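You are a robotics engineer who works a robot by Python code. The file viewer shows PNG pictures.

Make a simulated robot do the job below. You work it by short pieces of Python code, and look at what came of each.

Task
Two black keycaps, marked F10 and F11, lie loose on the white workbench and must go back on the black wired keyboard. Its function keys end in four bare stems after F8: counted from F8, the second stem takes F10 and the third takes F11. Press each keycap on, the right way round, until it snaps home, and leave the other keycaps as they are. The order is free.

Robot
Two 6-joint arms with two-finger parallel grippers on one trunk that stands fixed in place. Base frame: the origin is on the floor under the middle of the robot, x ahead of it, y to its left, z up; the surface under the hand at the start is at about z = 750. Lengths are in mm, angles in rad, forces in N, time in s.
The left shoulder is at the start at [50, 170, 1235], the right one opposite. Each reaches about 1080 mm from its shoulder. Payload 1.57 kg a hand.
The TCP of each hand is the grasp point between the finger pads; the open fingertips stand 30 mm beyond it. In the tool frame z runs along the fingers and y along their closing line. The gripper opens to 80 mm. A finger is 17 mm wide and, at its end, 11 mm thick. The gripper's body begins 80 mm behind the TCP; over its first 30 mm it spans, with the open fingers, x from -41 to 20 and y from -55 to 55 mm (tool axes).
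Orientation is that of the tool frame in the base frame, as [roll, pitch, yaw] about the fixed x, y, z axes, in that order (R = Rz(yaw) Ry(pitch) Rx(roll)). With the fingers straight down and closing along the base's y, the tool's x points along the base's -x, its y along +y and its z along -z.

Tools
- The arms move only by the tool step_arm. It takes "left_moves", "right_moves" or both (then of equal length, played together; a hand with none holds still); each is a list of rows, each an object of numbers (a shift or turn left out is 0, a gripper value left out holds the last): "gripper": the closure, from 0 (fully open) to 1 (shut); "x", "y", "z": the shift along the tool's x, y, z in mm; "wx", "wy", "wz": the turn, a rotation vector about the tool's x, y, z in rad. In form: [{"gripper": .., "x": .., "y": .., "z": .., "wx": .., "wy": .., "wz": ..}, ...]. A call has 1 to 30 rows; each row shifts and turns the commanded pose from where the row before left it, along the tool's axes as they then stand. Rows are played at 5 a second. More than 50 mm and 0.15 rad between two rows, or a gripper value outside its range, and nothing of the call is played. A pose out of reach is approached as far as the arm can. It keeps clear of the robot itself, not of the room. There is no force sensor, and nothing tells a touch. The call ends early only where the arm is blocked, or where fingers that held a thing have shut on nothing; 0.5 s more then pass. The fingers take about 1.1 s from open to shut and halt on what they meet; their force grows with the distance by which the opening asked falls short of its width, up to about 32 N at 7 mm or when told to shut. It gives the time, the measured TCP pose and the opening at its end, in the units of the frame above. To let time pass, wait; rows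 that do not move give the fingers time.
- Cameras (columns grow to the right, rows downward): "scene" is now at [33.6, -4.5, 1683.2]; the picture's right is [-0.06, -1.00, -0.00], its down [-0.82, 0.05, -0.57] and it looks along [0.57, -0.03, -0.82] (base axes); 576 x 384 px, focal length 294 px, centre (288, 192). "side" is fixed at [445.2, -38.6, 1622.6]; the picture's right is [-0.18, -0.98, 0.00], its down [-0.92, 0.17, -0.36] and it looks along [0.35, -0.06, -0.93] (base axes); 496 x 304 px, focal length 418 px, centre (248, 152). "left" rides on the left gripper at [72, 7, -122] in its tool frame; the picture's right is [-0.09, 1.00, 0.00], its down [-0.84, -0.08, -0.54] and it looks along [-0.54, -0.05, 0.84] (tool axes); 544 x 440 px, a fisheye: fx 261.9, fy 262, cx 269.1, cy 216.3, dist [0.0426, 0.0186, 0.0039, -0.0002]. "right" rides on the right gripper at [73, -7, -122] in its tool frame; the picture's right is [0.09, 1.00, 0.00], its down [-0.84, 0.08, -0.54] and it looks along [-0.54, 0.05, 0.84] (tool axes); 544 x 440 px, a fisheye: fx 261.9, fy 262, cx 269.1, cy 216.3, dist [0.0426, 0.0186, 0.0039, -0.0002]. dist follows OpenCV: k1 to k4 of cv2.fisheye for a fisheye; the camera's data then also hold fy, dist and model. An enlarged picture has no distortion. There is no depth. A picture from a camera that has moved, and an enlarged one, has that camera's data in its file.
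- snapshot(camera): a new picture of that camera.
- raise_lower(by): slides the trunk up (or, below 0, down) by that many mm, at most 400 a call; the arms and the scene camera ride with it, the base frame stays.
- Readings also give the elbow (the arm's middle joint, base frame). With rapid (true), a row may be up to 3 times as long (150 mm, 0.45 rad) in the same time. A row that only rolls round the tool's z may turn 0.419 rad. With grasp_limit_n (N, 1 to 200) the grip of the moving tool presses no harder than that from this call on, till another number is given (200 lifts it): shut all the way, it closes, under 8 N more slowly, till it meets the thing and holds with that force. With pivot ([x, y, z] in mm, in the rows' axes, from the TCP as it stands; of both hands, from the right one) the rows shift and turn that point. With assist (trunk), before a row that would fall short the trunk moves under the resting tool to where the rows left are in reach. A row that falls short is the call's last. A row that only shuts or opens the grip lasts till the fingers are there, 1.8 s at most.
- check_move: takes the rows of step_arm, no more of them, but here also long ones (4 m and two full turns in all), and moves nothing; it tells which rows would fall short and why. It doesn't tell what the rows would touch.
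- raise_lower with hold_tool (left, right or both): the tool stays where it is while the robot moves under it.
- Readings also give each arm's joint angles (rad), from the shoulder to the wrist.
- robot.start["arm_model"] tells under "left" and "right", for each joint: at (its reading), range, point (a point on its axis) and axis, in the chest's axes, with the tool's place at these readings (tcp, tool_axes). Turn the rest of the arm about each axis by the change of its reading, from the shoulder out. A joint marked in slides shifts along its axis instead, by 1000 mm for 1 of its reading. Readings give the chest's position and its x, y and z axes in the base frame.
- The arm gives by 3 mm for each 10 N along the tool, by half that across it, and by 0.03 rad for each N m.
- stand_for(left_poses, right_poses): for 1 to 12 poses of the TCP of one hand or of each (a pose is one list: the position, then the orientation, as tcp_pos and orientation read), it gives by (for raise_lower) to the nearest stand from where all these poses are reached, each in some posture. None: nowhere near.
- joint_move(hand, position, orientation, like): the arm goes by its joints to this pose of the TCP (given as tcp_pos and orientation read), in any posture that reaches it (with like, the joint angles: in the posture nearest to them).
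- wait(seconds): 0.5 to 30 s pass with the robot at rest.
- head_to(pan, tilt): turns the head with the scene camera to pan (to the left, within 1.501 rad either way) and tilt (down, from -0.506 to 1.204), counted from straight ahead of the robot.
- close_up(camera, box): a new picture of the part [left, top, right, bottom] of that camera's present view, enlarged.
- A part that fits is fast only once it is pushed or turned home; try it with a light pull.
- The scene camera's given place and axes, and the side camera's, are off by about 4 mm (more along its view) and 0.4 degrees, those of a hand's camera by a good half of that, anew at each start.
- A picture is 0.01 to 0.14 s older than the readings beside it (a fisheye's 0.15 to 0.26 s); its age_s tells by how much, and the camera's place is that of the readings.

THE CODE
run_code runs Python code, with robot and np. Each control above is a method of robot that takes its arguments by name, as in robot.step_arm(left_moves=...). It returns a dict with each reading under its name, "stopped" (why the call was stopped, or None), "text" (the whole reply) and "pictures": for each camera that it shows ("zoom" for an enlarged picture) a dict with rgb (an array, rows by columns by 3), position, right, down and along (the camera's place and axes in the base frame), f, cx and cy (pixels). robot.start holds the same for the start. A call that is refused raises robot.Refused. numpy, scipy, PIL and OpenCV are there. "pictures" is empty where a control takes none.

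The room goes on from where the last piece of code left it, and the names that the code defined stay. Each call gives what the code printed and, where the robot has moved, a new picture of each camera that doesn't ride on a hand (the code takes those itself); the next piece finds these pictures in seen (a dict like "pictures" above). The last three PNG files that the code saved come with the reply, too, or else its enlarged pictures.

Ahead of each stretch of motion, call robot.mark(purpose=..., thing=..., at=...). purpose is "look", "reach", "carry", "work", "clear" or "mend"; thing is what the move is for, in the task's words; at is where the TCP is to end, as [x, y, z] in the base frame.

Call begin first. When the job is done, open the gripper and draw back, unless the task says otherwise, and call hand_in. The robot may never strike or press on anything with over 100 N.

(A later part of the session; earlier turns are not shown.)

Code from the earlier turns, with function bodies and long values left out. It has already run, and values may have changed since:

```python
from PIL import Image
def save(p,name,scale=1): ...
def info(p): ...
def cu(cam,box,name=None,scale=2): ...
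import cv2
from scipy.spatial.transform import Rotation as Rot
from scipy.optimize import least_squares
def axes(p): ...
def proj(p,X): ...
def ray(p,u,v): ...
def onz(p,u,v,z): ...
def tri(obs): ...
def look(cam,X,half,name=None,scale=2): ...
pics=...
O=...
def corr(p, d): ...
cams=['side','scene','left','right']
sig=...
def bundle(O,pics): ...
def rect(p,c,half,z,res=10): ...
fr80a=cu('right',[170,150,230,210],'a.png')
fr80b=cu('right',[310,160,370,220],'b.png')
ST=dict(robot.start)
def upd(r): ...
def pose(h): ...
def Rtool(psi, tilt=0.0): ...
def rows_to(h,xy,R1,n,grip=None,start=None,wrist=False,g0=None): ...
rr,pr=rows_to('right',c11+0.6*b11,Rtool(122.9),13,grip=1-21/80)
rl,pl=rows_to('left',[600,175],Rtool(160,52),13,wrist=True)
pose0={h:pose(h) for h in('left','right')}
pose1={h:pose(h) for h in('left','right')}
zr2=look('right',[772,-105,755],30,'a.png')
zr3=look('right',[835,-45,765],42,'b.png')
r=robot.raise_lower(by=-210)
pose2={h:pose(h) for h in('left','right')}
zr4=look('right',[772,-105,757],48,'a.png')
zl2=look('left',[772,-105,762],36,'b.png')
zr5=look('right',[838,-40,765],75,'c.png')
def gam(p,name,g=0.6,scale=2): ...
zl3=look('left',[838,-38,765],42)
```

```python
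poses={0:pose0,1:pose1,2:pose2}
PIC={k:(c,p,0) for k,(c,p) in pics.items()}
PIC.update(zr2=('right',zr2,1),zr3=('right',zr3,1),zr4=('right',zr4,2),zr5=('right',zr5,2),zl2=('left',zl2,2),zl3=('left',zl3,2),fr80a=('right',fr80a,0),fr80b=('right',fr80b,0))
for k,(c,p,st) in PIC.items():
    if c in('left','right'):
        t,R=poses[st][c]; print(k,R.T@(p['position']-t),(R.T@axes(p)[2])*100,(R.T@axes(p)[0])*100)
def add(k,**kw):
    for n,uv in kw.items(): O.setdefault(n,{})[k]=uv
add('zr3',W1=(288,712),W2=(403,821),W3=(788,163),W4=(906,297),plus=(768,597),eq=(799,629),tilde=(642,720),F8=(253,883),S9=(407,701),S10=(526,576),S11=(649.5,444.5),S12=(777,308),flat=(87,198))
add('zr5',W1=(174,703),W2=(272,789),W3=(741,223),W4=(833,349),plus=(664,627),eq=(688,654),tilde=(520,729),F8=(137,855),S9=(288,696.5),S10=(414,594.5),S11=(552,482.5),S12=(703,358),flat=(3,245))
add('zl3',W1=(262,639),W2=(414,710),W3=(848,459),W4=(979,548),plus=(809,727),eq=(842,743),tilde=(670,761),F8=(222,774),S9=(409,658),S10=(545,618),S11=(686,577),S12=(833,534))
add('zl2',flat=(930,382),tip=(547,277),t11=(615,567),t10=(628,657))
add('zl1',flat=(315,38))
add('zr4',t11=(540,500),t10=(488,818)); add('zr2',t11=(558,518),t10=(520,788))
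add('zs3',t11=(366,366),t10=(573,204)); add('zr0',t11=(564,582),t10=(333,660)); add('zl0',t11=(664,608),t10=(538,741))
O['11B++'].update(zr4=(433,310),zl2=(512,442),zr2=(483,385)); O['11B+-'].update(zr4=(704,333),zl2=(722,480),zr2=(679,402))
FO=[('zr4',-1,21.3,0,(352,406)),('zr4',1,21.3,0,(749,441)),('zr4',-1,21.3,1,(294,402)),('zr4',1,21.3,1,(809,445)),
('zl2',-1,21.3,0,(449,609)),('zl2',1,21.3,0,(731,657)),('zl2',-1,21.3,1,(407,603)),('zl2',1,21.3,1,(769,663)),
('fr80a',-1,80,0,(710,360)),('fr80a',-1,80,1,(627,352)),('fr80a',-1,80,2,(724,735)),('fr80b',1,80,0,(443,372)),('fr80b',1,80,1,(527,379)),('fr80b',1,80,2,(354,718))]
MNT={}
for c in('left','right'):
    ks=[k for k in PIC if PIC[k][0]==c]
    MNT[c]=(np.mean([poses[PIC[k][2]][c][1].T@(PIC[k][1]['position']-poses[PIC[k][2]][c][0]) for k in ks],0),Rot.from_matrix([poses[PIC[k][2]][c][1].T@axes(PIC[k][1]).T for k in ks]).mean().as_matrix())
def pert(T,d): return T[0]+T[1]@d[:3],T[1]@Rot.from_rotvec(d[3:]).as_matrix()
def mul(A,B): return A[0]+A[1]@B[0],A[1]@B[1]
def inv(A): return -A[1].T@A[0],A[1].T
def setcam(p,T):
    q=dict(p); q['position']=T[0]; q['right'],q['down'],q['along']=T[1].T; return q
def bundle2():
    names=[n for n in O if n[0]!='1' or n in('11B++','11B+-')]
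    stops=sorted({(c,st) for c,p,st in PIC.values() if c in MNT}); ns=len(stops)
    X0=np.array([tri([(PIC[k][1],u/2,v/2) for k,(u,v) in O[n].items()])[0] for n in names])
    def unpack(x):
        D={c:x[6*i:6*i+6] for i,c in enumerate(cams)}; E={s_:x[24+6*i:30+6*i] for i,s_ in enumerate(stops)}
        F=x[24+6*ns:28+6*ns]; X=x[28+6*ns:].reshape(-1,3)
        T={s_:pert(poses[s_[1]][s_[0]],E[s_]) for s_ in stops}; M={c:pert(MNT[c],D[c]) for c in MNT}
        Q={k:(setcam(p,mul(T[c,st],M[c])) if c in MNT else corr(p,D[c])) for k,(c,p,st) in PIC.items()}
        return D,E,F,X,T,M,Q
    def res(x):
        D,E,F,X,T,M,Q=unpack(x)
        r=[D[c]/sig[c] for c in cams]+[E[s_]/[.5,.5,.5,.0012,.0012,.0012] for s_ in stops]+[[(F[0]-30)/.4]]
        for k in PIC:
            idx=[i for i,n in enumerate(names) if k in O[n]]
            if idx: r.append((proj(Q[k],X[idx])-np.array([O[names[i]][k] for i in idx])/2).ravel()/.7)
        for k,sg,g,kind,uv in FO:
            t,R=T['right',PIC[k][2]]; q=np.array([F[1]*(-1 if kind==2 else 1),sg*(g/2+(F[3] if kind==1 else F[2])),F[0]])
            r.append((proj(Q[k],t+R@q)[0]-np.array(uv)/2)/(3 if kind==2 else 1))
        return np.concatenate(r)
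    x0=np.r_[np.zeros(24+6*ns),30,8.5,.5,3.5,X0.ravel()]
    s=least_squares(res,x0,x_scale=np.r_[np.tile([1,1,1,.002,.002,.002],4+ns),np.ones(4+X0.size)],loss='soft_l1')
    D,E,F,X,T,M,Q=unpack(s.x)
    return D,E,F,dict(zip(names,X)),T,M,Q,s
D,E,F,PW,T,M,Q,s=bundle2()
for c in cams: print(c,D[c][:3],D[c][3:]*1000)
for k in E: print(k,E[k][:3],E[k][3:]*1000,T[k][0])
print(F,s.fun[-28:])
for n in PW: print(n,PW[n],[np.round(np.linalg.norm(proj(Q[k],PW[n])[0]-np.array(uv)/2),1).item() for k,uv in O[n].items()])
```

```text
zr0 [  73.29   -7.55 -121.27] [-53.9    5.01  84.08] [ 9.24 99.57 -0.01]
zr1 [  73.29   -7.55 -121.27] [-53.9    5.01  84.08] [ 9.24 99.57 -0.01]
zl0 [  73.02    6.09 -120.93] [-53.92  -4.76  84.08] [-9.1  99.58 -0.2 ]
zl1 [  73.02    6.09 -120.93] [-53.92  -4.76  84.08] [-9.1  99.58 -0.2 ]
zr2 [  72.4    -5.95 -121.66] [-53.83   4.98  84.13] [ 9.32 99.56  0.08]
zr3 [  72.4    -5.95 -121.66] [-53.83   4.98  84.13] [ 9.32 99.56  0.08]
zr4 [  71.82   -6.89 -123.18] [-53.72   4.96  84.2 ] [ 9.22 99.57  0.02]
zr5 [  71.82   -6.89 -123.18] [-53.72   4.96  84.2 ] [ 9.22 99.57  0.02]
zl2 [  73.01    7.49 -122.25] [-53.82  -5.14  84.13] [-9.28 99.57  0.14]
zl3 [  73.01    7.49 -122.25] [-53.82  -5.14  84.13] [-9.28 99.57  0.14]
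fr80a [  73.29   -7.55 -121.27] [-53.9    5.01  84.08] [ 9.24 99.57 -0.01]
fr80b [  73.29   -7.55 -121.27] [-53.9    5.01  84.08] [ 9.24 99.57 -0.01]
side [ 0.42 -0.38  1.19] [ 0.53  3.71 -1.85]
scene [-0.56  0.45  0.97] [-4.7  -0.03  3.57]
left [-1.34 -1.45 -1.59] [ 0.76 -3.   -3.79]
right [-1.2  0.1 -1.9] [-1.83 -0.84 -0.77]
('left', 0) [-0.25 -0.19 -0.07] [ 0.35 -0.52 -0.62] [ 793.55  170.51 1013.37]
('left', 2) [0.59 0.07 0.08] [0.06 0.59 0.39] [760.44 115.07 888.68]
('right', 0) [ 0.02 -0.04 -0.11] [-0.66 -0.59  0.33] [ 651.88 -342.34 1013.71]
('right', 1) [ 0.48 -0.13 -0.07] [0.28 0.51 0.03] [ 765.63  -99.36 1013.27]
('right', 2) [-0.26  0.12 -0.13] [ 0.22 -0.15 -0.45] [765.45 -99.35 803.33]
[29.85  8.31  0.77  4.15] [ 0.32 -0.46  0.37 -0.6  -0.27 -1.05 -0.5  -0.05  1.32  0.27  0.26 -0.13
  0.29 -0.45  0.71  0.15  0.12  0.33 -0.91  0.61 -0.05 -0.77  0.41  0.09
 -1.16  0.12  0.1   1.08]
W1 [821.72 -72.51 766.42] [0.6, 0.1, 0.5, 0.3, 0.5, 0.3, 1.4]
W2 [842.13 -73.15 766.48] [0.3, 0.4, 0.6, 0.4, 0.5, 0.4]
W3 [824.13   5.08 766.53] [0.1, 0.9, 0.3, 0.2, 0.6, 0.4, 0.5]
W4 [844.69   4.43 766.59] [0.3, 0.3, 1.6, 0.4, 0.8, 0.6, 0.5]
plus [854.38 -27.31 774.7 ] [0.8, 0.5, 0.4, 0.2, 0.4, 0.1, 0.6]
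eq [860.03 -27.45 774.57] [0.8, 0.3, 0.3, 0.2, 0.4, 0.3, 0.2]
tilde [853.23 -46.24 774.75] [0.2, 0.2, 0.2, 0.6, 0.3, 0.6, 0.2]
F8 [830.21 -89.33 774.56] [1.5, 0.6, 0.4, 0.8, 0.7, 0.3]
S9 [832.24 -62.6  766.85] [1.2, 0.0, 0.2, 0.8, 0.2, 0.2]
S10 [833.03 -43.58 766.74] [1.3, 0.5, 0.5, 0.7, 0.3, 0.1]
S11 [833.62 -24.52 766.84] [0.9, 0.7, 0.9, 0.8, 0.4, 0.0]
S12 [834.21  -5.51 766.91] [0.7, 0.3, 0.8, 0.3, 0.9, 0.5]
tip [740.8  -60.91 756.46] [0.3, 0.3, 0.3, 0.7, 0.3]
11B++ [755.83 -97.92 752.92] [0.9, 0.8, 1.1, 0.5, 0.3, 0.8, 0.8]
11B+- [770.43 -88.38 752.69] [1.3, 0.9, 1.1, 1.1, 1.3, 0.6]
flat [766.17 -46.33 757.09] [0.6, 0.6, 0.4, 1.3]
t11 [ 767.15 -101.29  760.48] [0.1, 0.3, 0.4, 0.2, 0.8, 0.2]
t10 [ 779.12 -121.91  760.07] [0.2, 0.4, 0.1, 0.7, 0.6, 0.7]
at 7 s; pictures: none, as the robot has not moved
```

```python
from scipy.ndimage import map_coordinates, gaussian_filter
from scipy.spatial import ConvexHull
def rrect(wa,wb,r,ob,z,n=6):
    pts=[]
    for q,(sa,sb) in enumerate([(1,1),(-1,1),(-1,-1),(1,-1)]):
        for t in np.linspace(0,np.pi/2,n)+q*np.pi/2: pts.append([sa*(wa-r)+r*np.cos(t),ob+sb*(wb-r)+r*np.sin(t),z])
    return np.array(pts)
def capv(S): return np.vstack([rrect(S[0],S[1],S[6],0,0),rrect(S[2],S[3],S[7],S[4],S[5])])
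def tf(T,V): return T[0]+V@T[1].T
def sil_edges(p,Tc,S,rng=4,thr=6,step=4,sign=1):
    uv=proj(p,tf(Tc,capv(S))); h=uv[ConvexHull(uv).vertices]; g=gaussian_filter(p['rgb'].astype(float).mean(2),.6)
    out=[]
    for a,b in zip(h,np.roll(h,-1,0)):
        l=np.linalg.norm(b-a)
        if l<1: continue
        n=np.array([(b-a)[1],-(b-a)[0]])/l; m=max(1,int(l/step))
        for s_ in (np.arange(m)+.5)/m:
            c=a+(b-a)*s_; ts=np.arange(-rng,rng+.01,.25); tn=(b-a)/l
            v=np.mean([map_coordinates(g,((c+o*tn+ts[:,None]*n)-.5)[:,::-1].T,order=1,mode='nearest') for o in(-1,0,1)],0)
            d=np.gradient(v)*4; d=d*sign if sign else np.abs(d); i=d.argmax()
            if d[i]<thr or i<2 or i>len(ts)-3: continue
            w=np.clip(d-d[i]*.5,0,None)*(np.abs(ts-ts[i])<2); out.append(np.r_[c+n*(w@ts/w.sum()),n])
    return np.array(out).reshape(-1,4)
def sil_res(p,Tc,S,e):
    uv=proj(p,tf(Tc,capv(S))); return (uv@e[:,2:].T).max(0)-(e[:,:2]*e[:,2:]).sum(1)
def draw(p,items,name=None,g=.6,scale=2,pts=None):
    im=cv2.resize((255*(p['rgb']/255.)**g).astype(np.uint8),None,fx=scale,fy=scale,interpolation=cv2.INTER_CUBIC)
    for V,col in items:
        uv=(proj(p,V)*scale-.5); cv2.polylines(im,[np.round(uv*16).astype(np.int32)],True,col,1,cv2.LINE_AA,4)
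    if pts is not None:
        for q in pts: cv2.circle(im,(int(q[0]*scale),int(q[1]*scale)),1,(255,255,0),-1)
    if name: Image.fromarray(im).save(name)
    return im
def capitems(Tc,S,col=(255,0,0)):
    V=tf(Tc,capv(S)); n=len(V)//2; return [(V[:n],col),(V[n:],col)]
def desc(Tc): return Tc[0].round(2),np.degrees(Rot.from_matrix(Tc[1]).as_euler('ZYX')).round(2)
S=np.array([9,9,6.3,6.85,.8,7.7,.8,1.2])
C11=(np.array([767.85,-100.55,752.8]),Rot.from_euler('ZYX',[123,0,0],degrees=True).as_matrix())
C10=(np.array([775.6,-123.7,753.6]),Rot.from_euler('ZYX',[-68,0,-22],degrees=True).as_matrix())
views=['zs3','zr0','zl0','zr2','zr4','zl2']; wt=dict(zs3=.5)
for it in range(4):
    Ed={(k,j):sil_edges(Q[k],C,S,rng=4 if it<2 else 2.5) for k in views for j,C in enumerate((C11,C10))}
    def res(x):
        Cs=[pert(C11,x[:6]),pert(C10,x[6:12])]
        return np.concatenate([sil_res(Q[k],Cs[j],x[12:],e)*wt.get(k,1) for (k,j),e in Ed.items()])
    s=least_squares(res,np.r_[np.zeros(12),S],loss='cauchy',f_scale=.5,x_scale=np.r_[np.tile([1,1,1,.1,.1,.1],2),np.ones(8)])
    C11,C10,S=pert(C11,s.x[:6]),pert(C10,s.x[6:12]),s.x[12:]
    print(desc(C11),desc(C10),S,np.median(np.abs(s.fun)),len(s.fun))
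draw(Q['zr4'],capitems(C11,S)+capitems(C10,S),'a.png'); draw(Q['zl2'],capitems(C11,S)+capitems(C10,S),'b.png');
```

```text
(array([ 767.95, -100.41,  752.88]), array([122.85,  -0.97,  -1.49])) (array([ 775.49, -123.54,  753.75]), array([-67.56,   0.14, -22.43])) [8.77 8.78 6.43 7.03 0.62 7.43 0.6  1.14] 0.25869979542778765 1053
(array([ 767.91, -100.44,  752.94]), array([122.84,  -1.  ,  -1.57])) (array([ 775.52, -123.51,  753.73]), array([-67.82,   0.15, -22.44])) [8.86 8.86 6.44 7.04 0.55 7.49 0.83 1.63] 0.2855547153622666 984
(array([ 767.96, -100.43,  752.86]), array([123.15,  -0.61,  -1.36])) (array([ 775.44, -123.56,  753.74]), array([-67.44,  -0.03, -22.84])) [8.78 8.77 6.48 7.08 0.6  7.43 0.62 1.16] 0.28839630440052133 983
(array([ 767.93, -100.44,  752.86]), array([123.14,  -0.67,  -1.3 ])) (array([ 775.49, -123.56,  753.65]), array([-67.59,   0.  , -22.83])) [8.85 8.85 6.46 7.04 0.57 7.56 0.91 1.66] 0.2968049177153773 957
at 7 s; pictures: a.png, b.png
```

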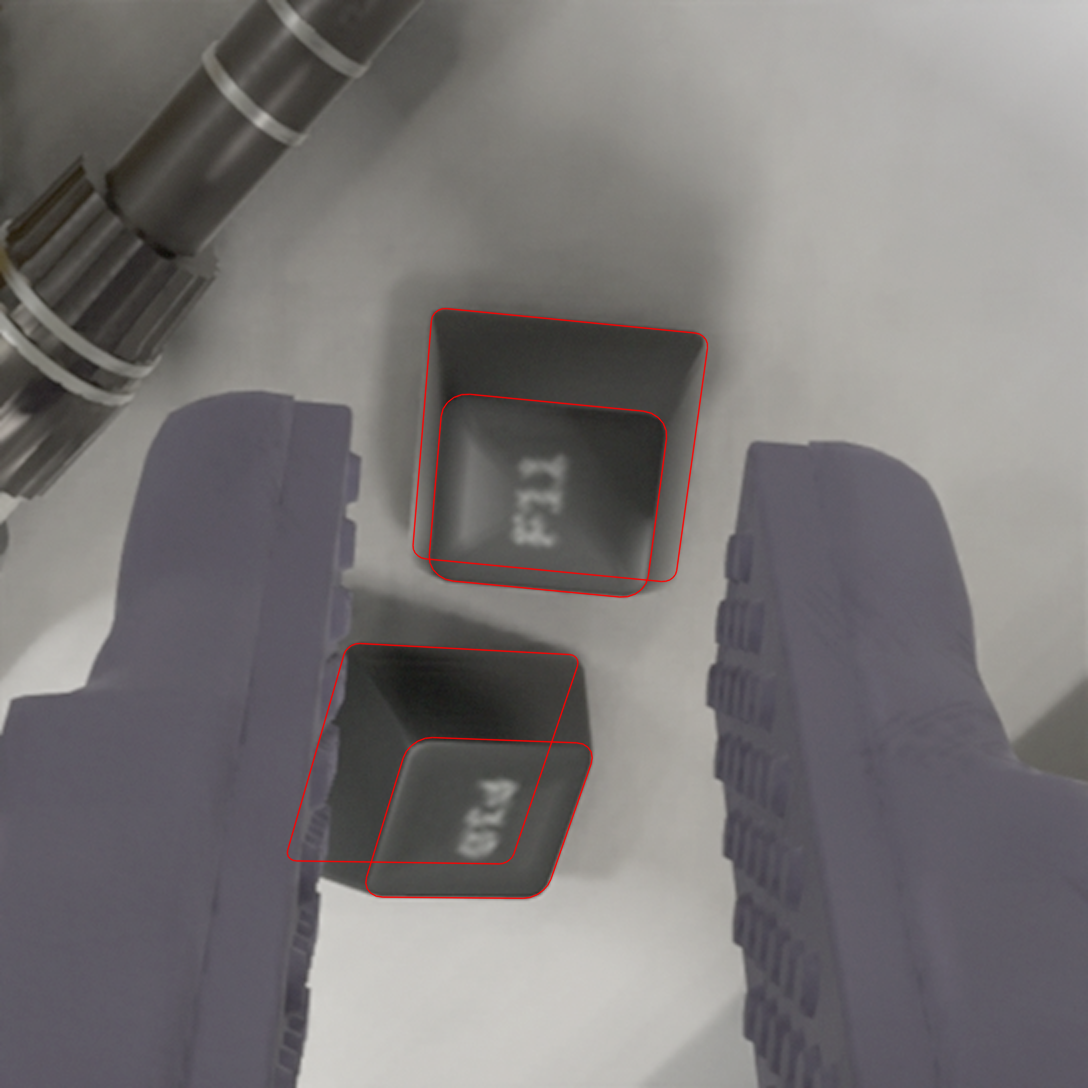

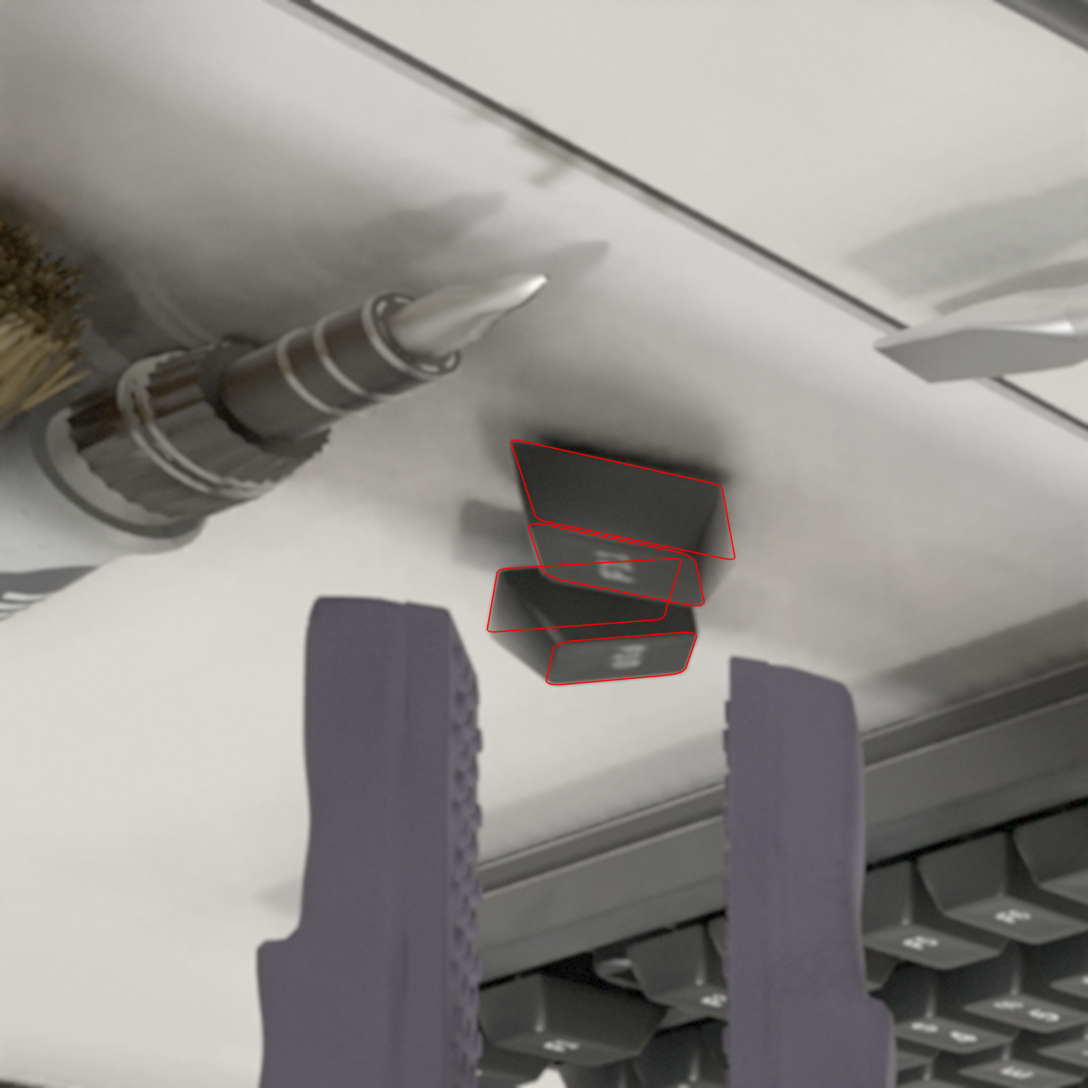

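```python
def shift(dx,dy,dpsi=0.,grip=None,n=1,**kw):
    p,R=pose('right'); d=R.T@np.array([dx,dy,0.])/n; w=R.T@np.array([0,0,np.radians(dpsi)])/n
    row=dict(zip(('x','y','z','wx','wy','wz'),map(float,np.r_[d,w])))
    if grip is not None: row['gripper']=float(grip)
    r=robot.step_arm(right_moves=[row]*n,**kw); upd(r); return r
robot.mark(purpose='reach',thing='F11 keycap',at=[767.6,-100.7,787.6])
r=shift(2.15,-1.3)
r=robot.raise_lower(by=-15.7); upd(r)
def hand_est(c,p):
    # average of the two noisy readings of the hand's pose
    A=pose(c); B=mul((p['position'],axes(p).T),inv(MNT[c]))
    return (A[0]+B[0])/2,Rot.from_matrix([A[1],B[1]]).mean().as_matrix()
def cam(c,p,Th): return setcam(p,mul(Th,M[c]))
def fingeritems(Th,g,col=(0,255,0)):
    return [(tf(Th,np.array([[F[1],sg*(g/2+F[2]),F[0]],[F[1],sg*(g/2+F[3]),F[0]],[-F[1],sg*(g/2+F[3]),F[0]],[-F[1],sg*(g/2+F[2]),F[0]]])),col) for sg in(1,-1)]
zr6=look('right',[770,-104,757],48); zl6=look('left',[770,-104,758],30)
Tr=hand_est('right',zr6); Tl=hand_est('left',zl6); print(desc(Tr),desc(Tl))
it=capitems(C11,S)+capitems(C10,S)+fingeritems(Tr,ST['right_grip_width'])
draw(cam('right',zr6,Tr),it,'a.png'); draw(cam('left',zl6,Tl),it,'b.png');
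```

```text
stopped: None t 7.4
left [760.8, 114.9, 889.0] [3.14, 0.91, 2.794] 80.1 [0.007, 0.0, 0.058, 0.089, 0.419, -0.737, -0.543]
right [767.4, -102.0, 804.0] [-3.139, 0.001, 2.148] 21.3 [-0.096, 0.0, 0.157, 0.164, -0.002, -1.574, 1.089]
chest [1.0, -0.1, 1024.3]
stopped: None t 8.3
left [760.2, 114.0, 872.8] [3.14, 0.91, 2.794] 80.1 [0.007, 0.0, 0.058, 0.089, 0.419, -0.737, -0.543]
right [767.2, -101.1, 789.1] [-3.139, 0.001, 2.148] 21.3 [-0.096, 0.0, 0.157, 0.164, -0.002, -1.574, 1.089]
chest [1.0, 0.2, 1008.7]
(array([ 768.05, -101.03,  788.5 ]), array([ 123.08,    0.06, -179.81])) (array([760.2 , 114.  , 872.97]), array([160.05,  52.18, 179.98]))
at 8 s; pictures: scene, side, a.png, b.png
```

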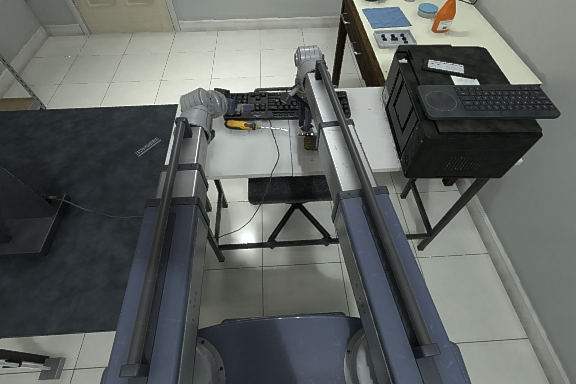

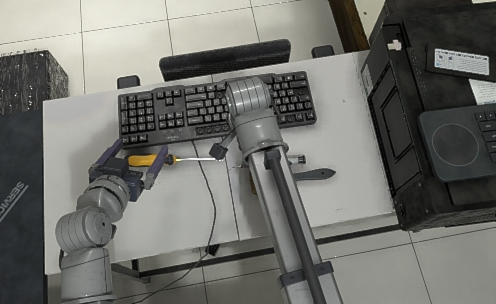

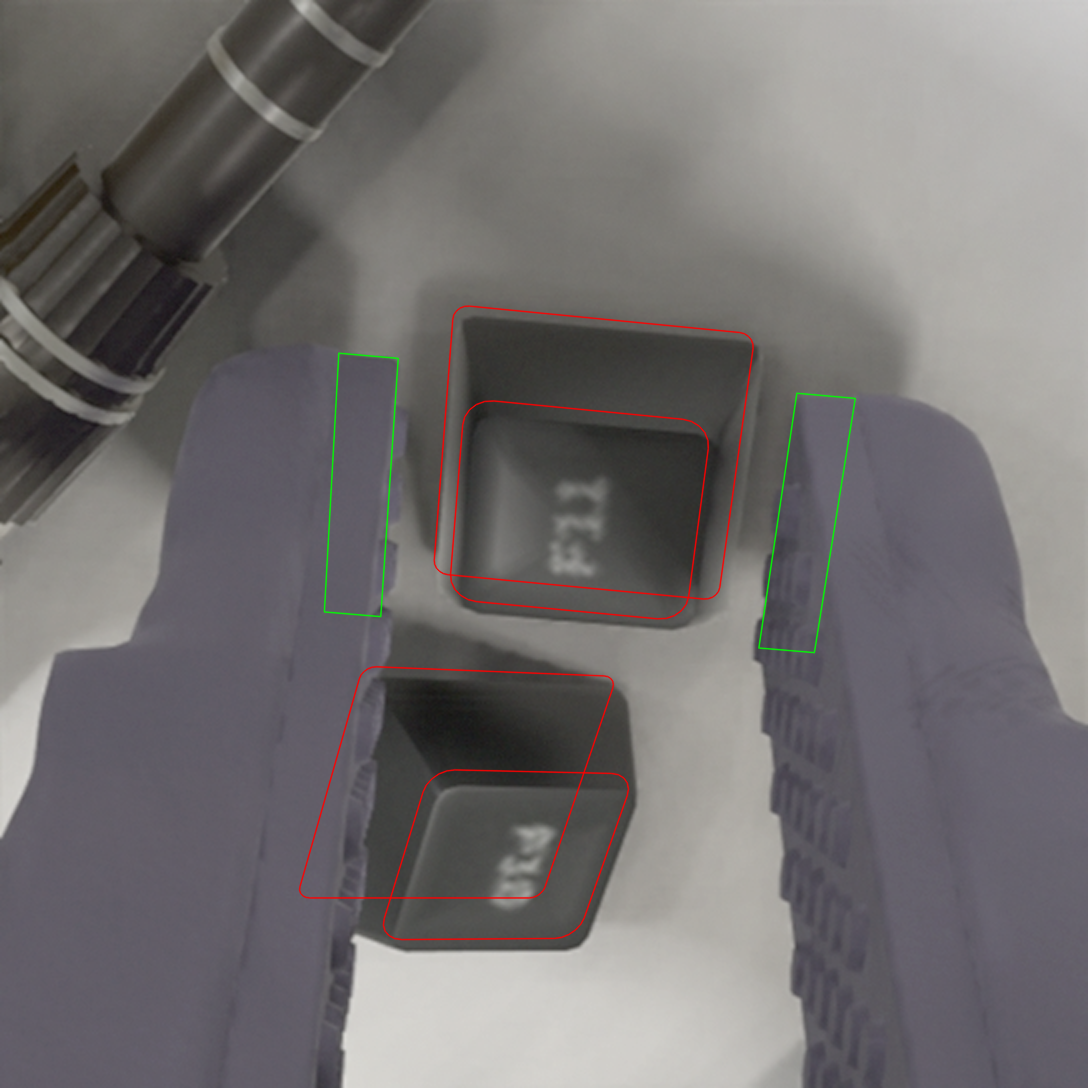

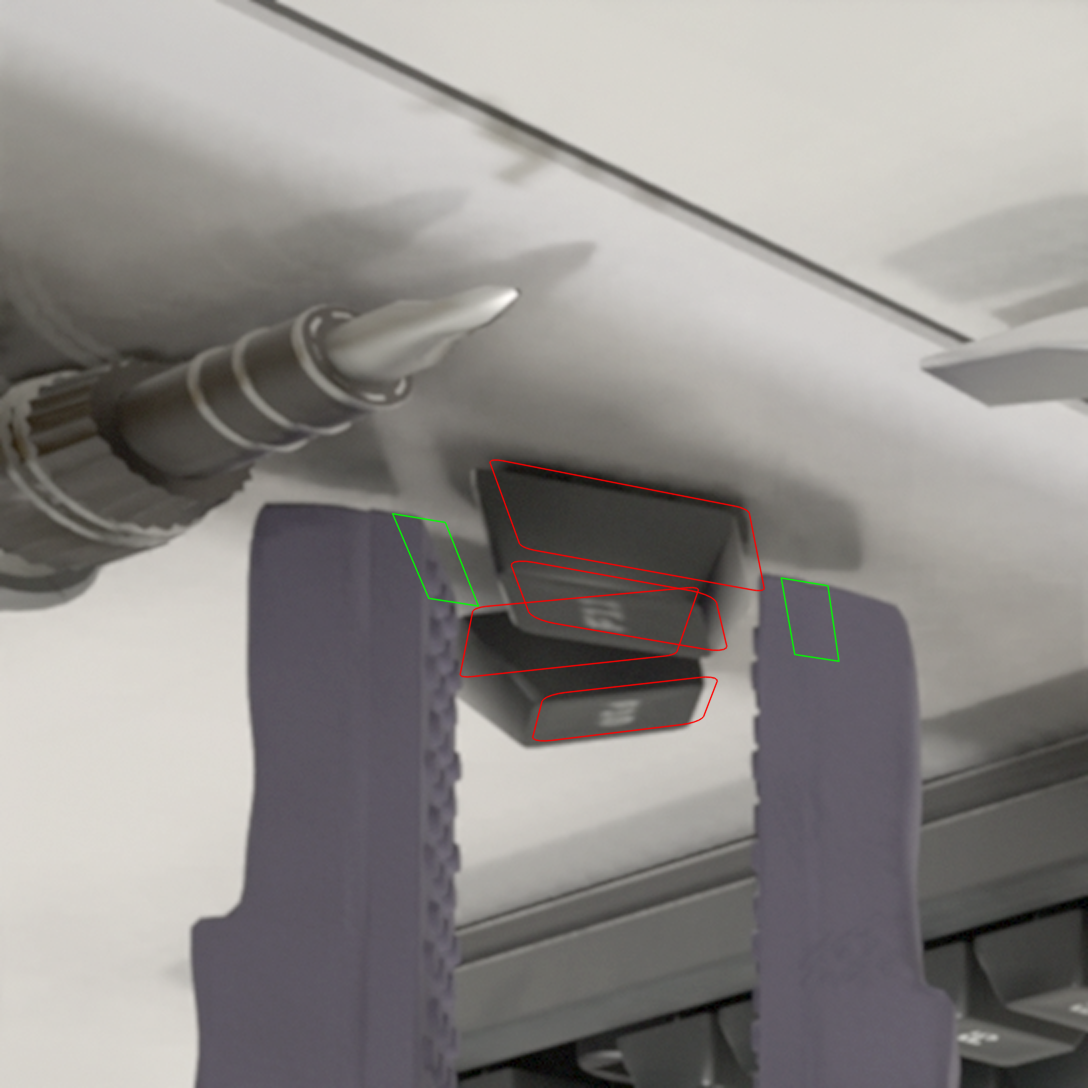

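```python
PS=np.array([.6,.6,.6,.0012,.0012,.0012])
def fpt(sg,g,kind=0): return np.array([F[1]*(-1 if kind==2 else 1),sg*(g/2+(F[3] if kind==1 else F[2])),F[0]])
def loc_caps(pr,pl,Tr,Tl,caps,fo,g):
    Tr0,Tl0=Tr,Tl; x=np.zeros(12)
    for rng in(12,5,3):
        Ed=[(c,p,C,sil_edges(cam(c,p,Th),C,S,rng=rng,thr=4)) for c,p,Th in(('right',pr,Tr),('left',pl,Tl)) for C in caps]
        def res(x):
            TT={'right':pert(Tr0,x[:6]),'left':pert(Tl0,x[6:])}
            r=[x[:6]/PS,x[6:]/PS]
            for c,p,C,e in Ed:
                v=sil_res(cam(c,p,TT[c]),C,S,e); r.append(np.sign(v)*np.sqrt(np.log1p((v/(rng/4))**2))*rng/4*.7)
            for sg,kind,uv in fo: r.append((proj(cam('left',pl,TT['left']),tf(TT['right'],fpt(sg,g,kind)))[0]-np.array(uv)/2)/.7)
            return np.concatenate(r)
        s=least_squares(res,x,x_scale=np.r_[PS,PS]); x=s.x; Tr,Tl=pert(Tr0,x[:6]),pert(Tl0,x[6:])
    print('fres',s.fun[-2*len(fo):] if fo else '')
    return Tr,Tl
Tr,Tl=loc_caps(zr6,zl6,hand_est('right',zr6),hand_est('left',zl6),[C11,C10],[(-1,0,(423,517)),(1,0,(761,574)),(-1,1,(372,510)),(1,1,(807,581))],21.3)
print(desc(Tr),desc(Tl)); print('cap in tool',desc(mul(inv(Tr),C11)))
it=capitems(C11,S)+capitems(C10,S)+fingeritems(Tr,ST['right_grip_width'])
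Image.fromarray(np.hstack([draw(cam('right',zr6,Tr),it)[250:1000,250:900],draw(cam('left',zl6,Tl),it)[250:1000,250:900]])).save('a.png')
```

```text
fres [ 0.05  0.37 -0.24 -0.44 -1.45 -0.91  0.44  0.11]
(array([ 767.51, -101.16,  787.56]), array([ 123.05,    0.04, -179.82])) (array([760.47, 115.03, 872.5 ]), array([160.02,  52.2 , 179.9 ]))
cap in tool (array([ 0.4 ,  0.86, 34.69]), array([ -0.1 ,   0.7 , 178.52]))
at 8 s; pictures: a.png
```

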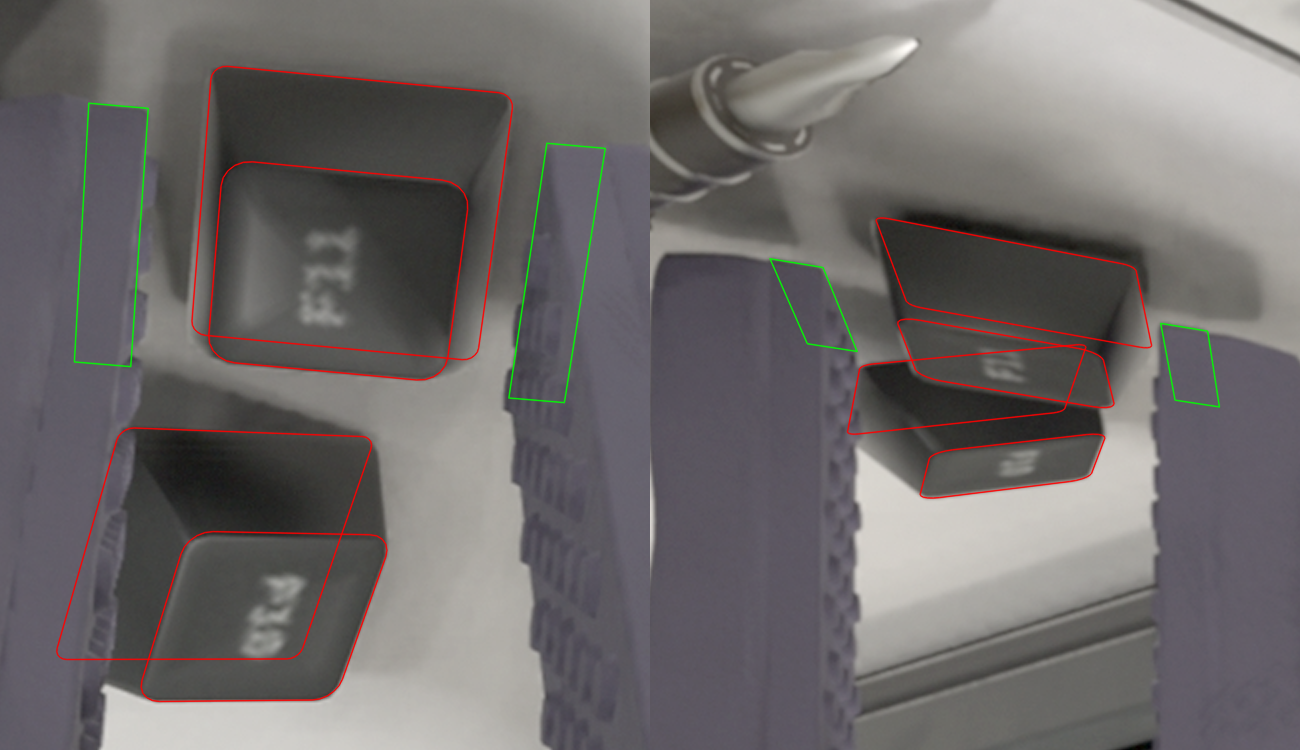

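```python
robot.mark(purpose='reach',thing='F11 keycap',at=[767.5,-101.1,787.6])
r=robot.step_arm(right_moves=[{'gripper':1.0}],grasp_limit_n=7); upd(r)
zr7=look('right',[770,-104,757],48); zl7=look('left',[770,-104,758],30)
it=capitems(C11,S)+capitems(C10,S)+fingeritems(Tr,ST['right_grip_width'])
Image.fromarray(np.hstack([draw(cam('right',zr7,Tr),it)[250:1000,250:900],draw(cam('left',zl7,Tl),it)[250:1000,250:900]])).save('a.png')
print(r['text'])
```

```text
stopped: None t 9.2
left [760.0, 114.0, 872.9] [3.14, 0.91, 2.794] 80.1 [0.007, 0.0, 0.058, 0.089, 0.419, -0.737, -0.543]
right [767.0, -100.8, 789.4] [-3.14, 0.003, 2.148] 14.4 [-0.096, 0.0, 0.157, 0.164, -0.002, -1.571, 1.089]
chest [0.8, 0.2, 1008.8]
t: 9.2
left_tcp_pos: [760.0, 114.0, 872.9]
left_orientation: [3.14, 0.91, 2.794]
left_grip_width: 80.1
left_joint angles: [0.007, 0.0, 0.058, 0.089, 0.419, -0.737, -0.543]
left_elbow: [498.9, 174.3, 1009.8]
right_tcp_pos: [767.0, -100.8, 789.4]
right_orientation: [-3.14, 0.003, 2.148]
right_grip_width: 14.4
right_joint angles: [-0.096, 0.0, 0.157, 0.164, -0.002, -1.571, 1.089]
right_elbow: [667.6, -110.3, 1007.3]
right joints allow a turn about the tool's z of: [1.92, -4.014]
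trunk travel left (down, up): [-514.0, 456.0]
chest position: [0.8, 0.2, 1008.8]
chest axes: [[1.0, 0.0, -0.0004], [0.0, 1.0, -0.0001], [0.0004, 0.0001, 1.0]]
head pan, tilt: [-0.058, 0.967]
at 9 s; pictures: scene, side, a.png
```

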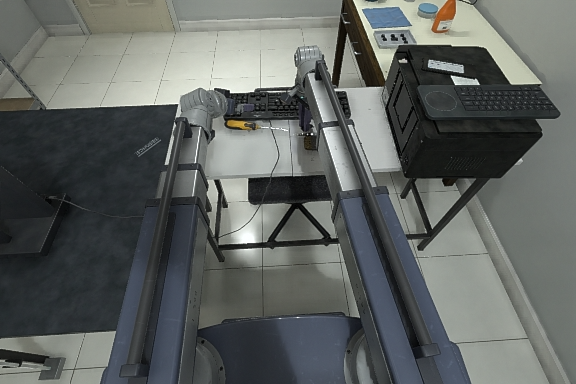

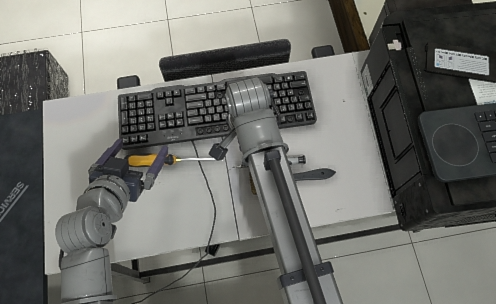

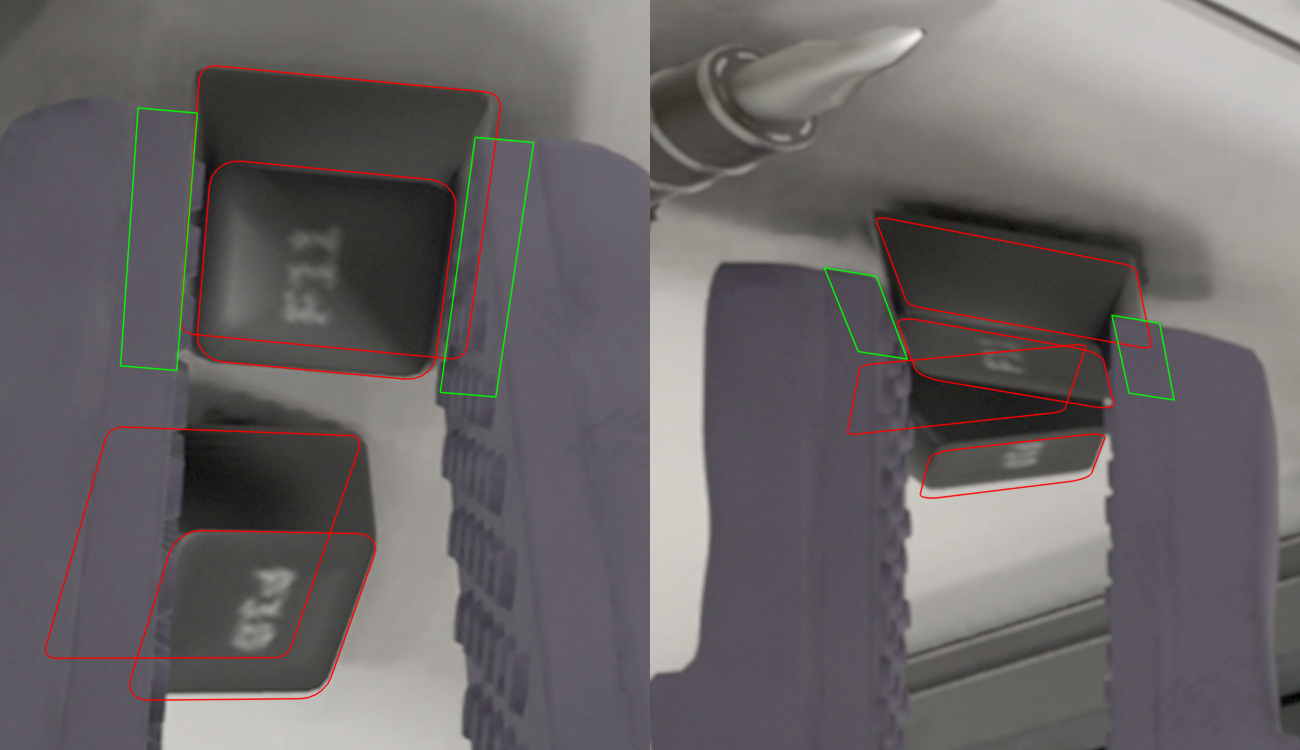

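```python
robot.mark(purpose='carry',thing='F11 keycap',at=[767.5,-101.1,816])
r=robot.raise_lower(by=28); upd(r)
RB=[236,150,320,218]
zl8=look('left',[768,-101,784],30); zr8=cu('right',RB)
Tr8=hand_est('right',zr8); Tl8=hand_est('left',zl8)
H11=mul(inv(Tr),C11); H11=(H11[0]+[0,-.4,.6],H11[1])
it=capitems(mul(Tr8,H11),S)+fingeritems(Tr8,ST['right_grip_width'])
draw(cam('right',zr8,Tr8),it,'a.png'); draw(cam('left',zl8,Tl8),[],'b.png');
```

```text
stopped: the held thing left the tool; the commanded pose is now the measured one t 10.5
left [760.9, 115.2, 900.4] [3.14, 0.91, 2.794] 80.1 [0.007, 0.0, 0.058, 0.089, 0.419, -0.737, -0.543]
right [767.6, -100.4, 814.7] [-3.139, 0.001, 2.148] 0.0 [-0.096, 0.0, 0.157, 0.164, -0.002, -1.573, 1.089]
chest [1.9, -0.2, 1036.2]
at 11 s; pictures: scene, side, a.png, b.png
```

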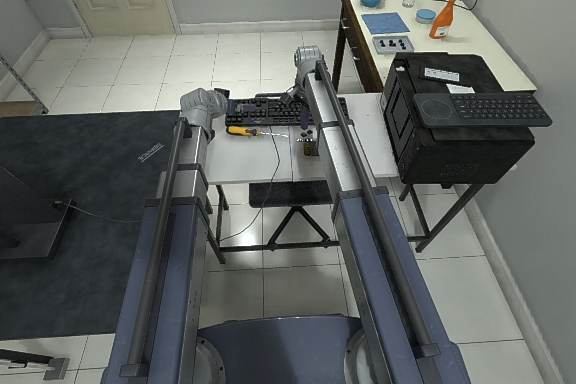

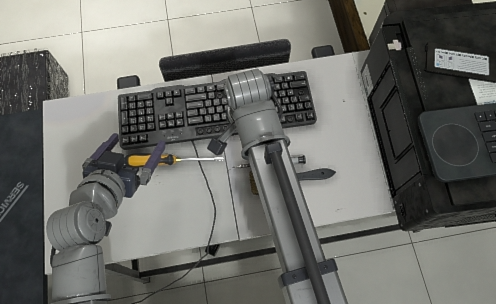

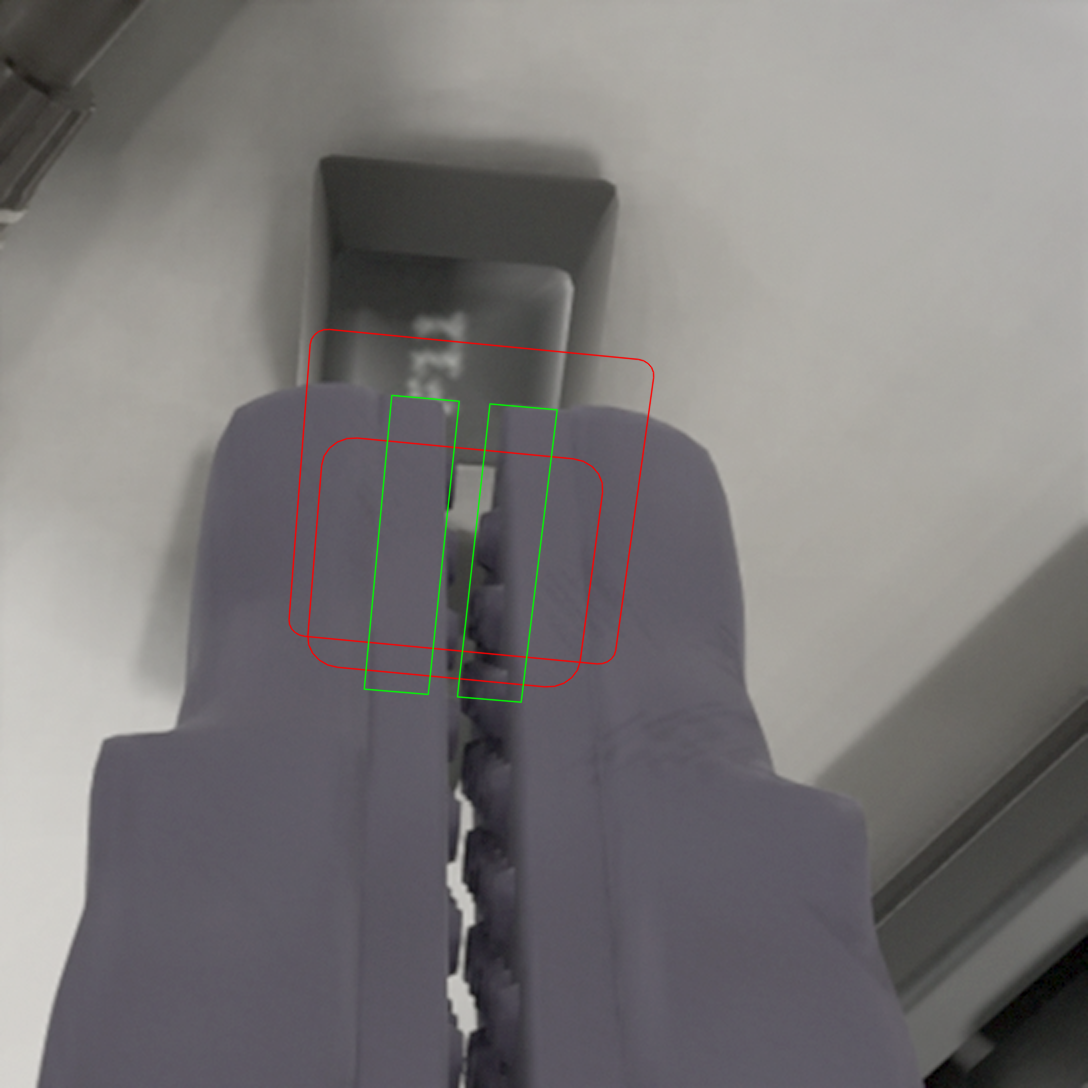

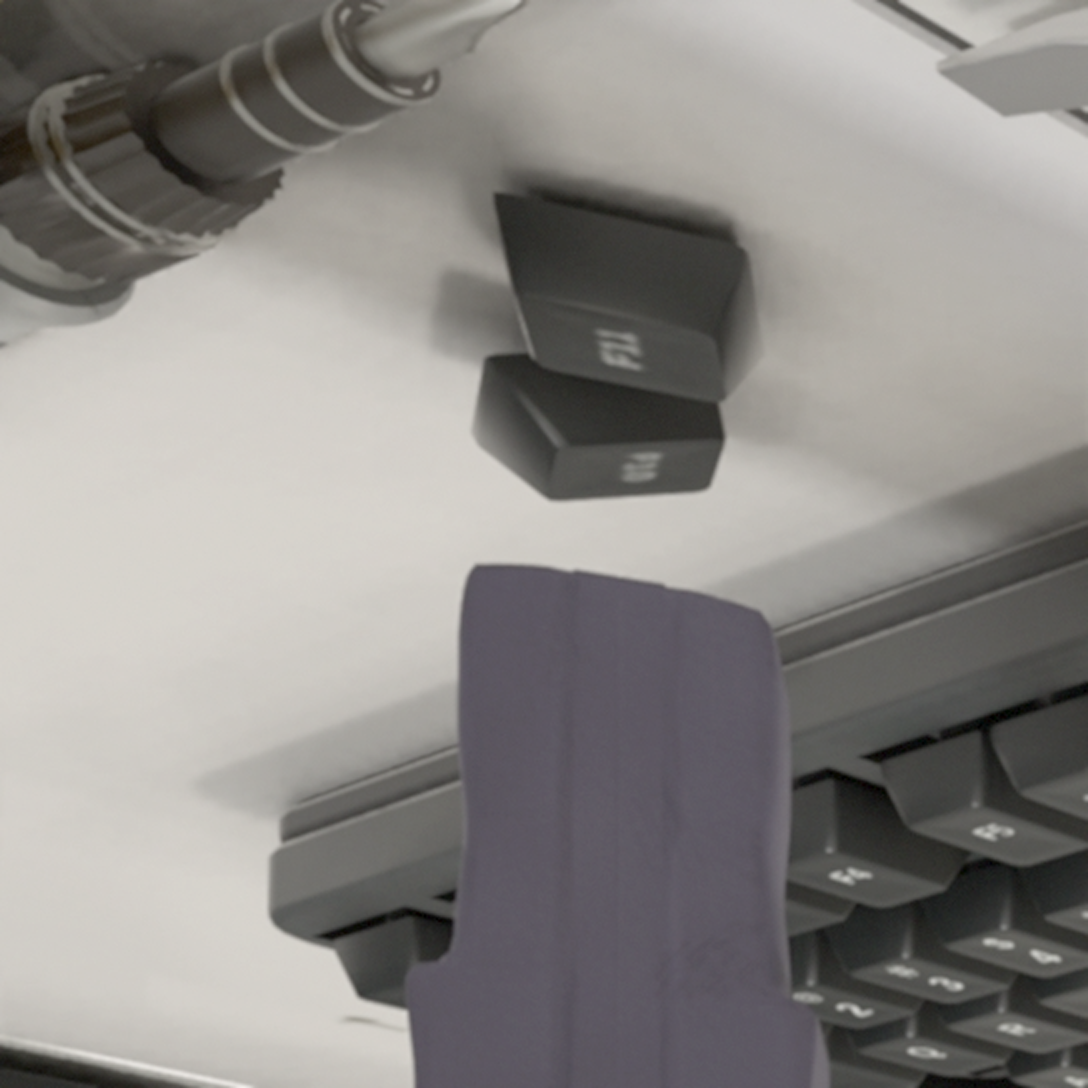

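```python
r=robot.close_up(camera='right',box=RB); print(r['text']); zr9=r['pictures']['zoom']; print(info(zr9)); print(info(zr8))
zl9=look('left',[768,-101,765],30)
Image.fromarray(np.hstack([zr8['rgb'],zr9['rgb']])).save('a.png')
gam(zl9,'b.png',.5)
zl10=look('left',[768,-101,756],12); gam(zl10,'c.png',.45)
```

```text
6.29 times; it has an f, cx and cy of its own
{'position': array([722.5, -43.5, 937.8]), 'right': array([ 0.78,  0.62, -0.  ]), 'down': array([ 0.52, -0.66,  0.54]), 'along': array([ 0.33, -0.43, -0.84]), 'f': 1648.1, 'cx': 213.4, 'cy': 481.2, 'age_s': 0.217, 'rgb': (544, 544, 3)}
{'position': array([722.5, -43.5, 937.8]), 'right': array([ 0.78,  0.62, -0.  ]), 'down': array([ 0.52, -0.66,  0.54]), 'along': array([ 0.33, -0.43, -0.84]), 'f': 1648.1, 'cx': 213.4, 'cy': 481.2, 'age_s': 0.217, 'rgb': (544, 544, 3)}
at 11 s; pictures: a.png, b.png, c.png
```

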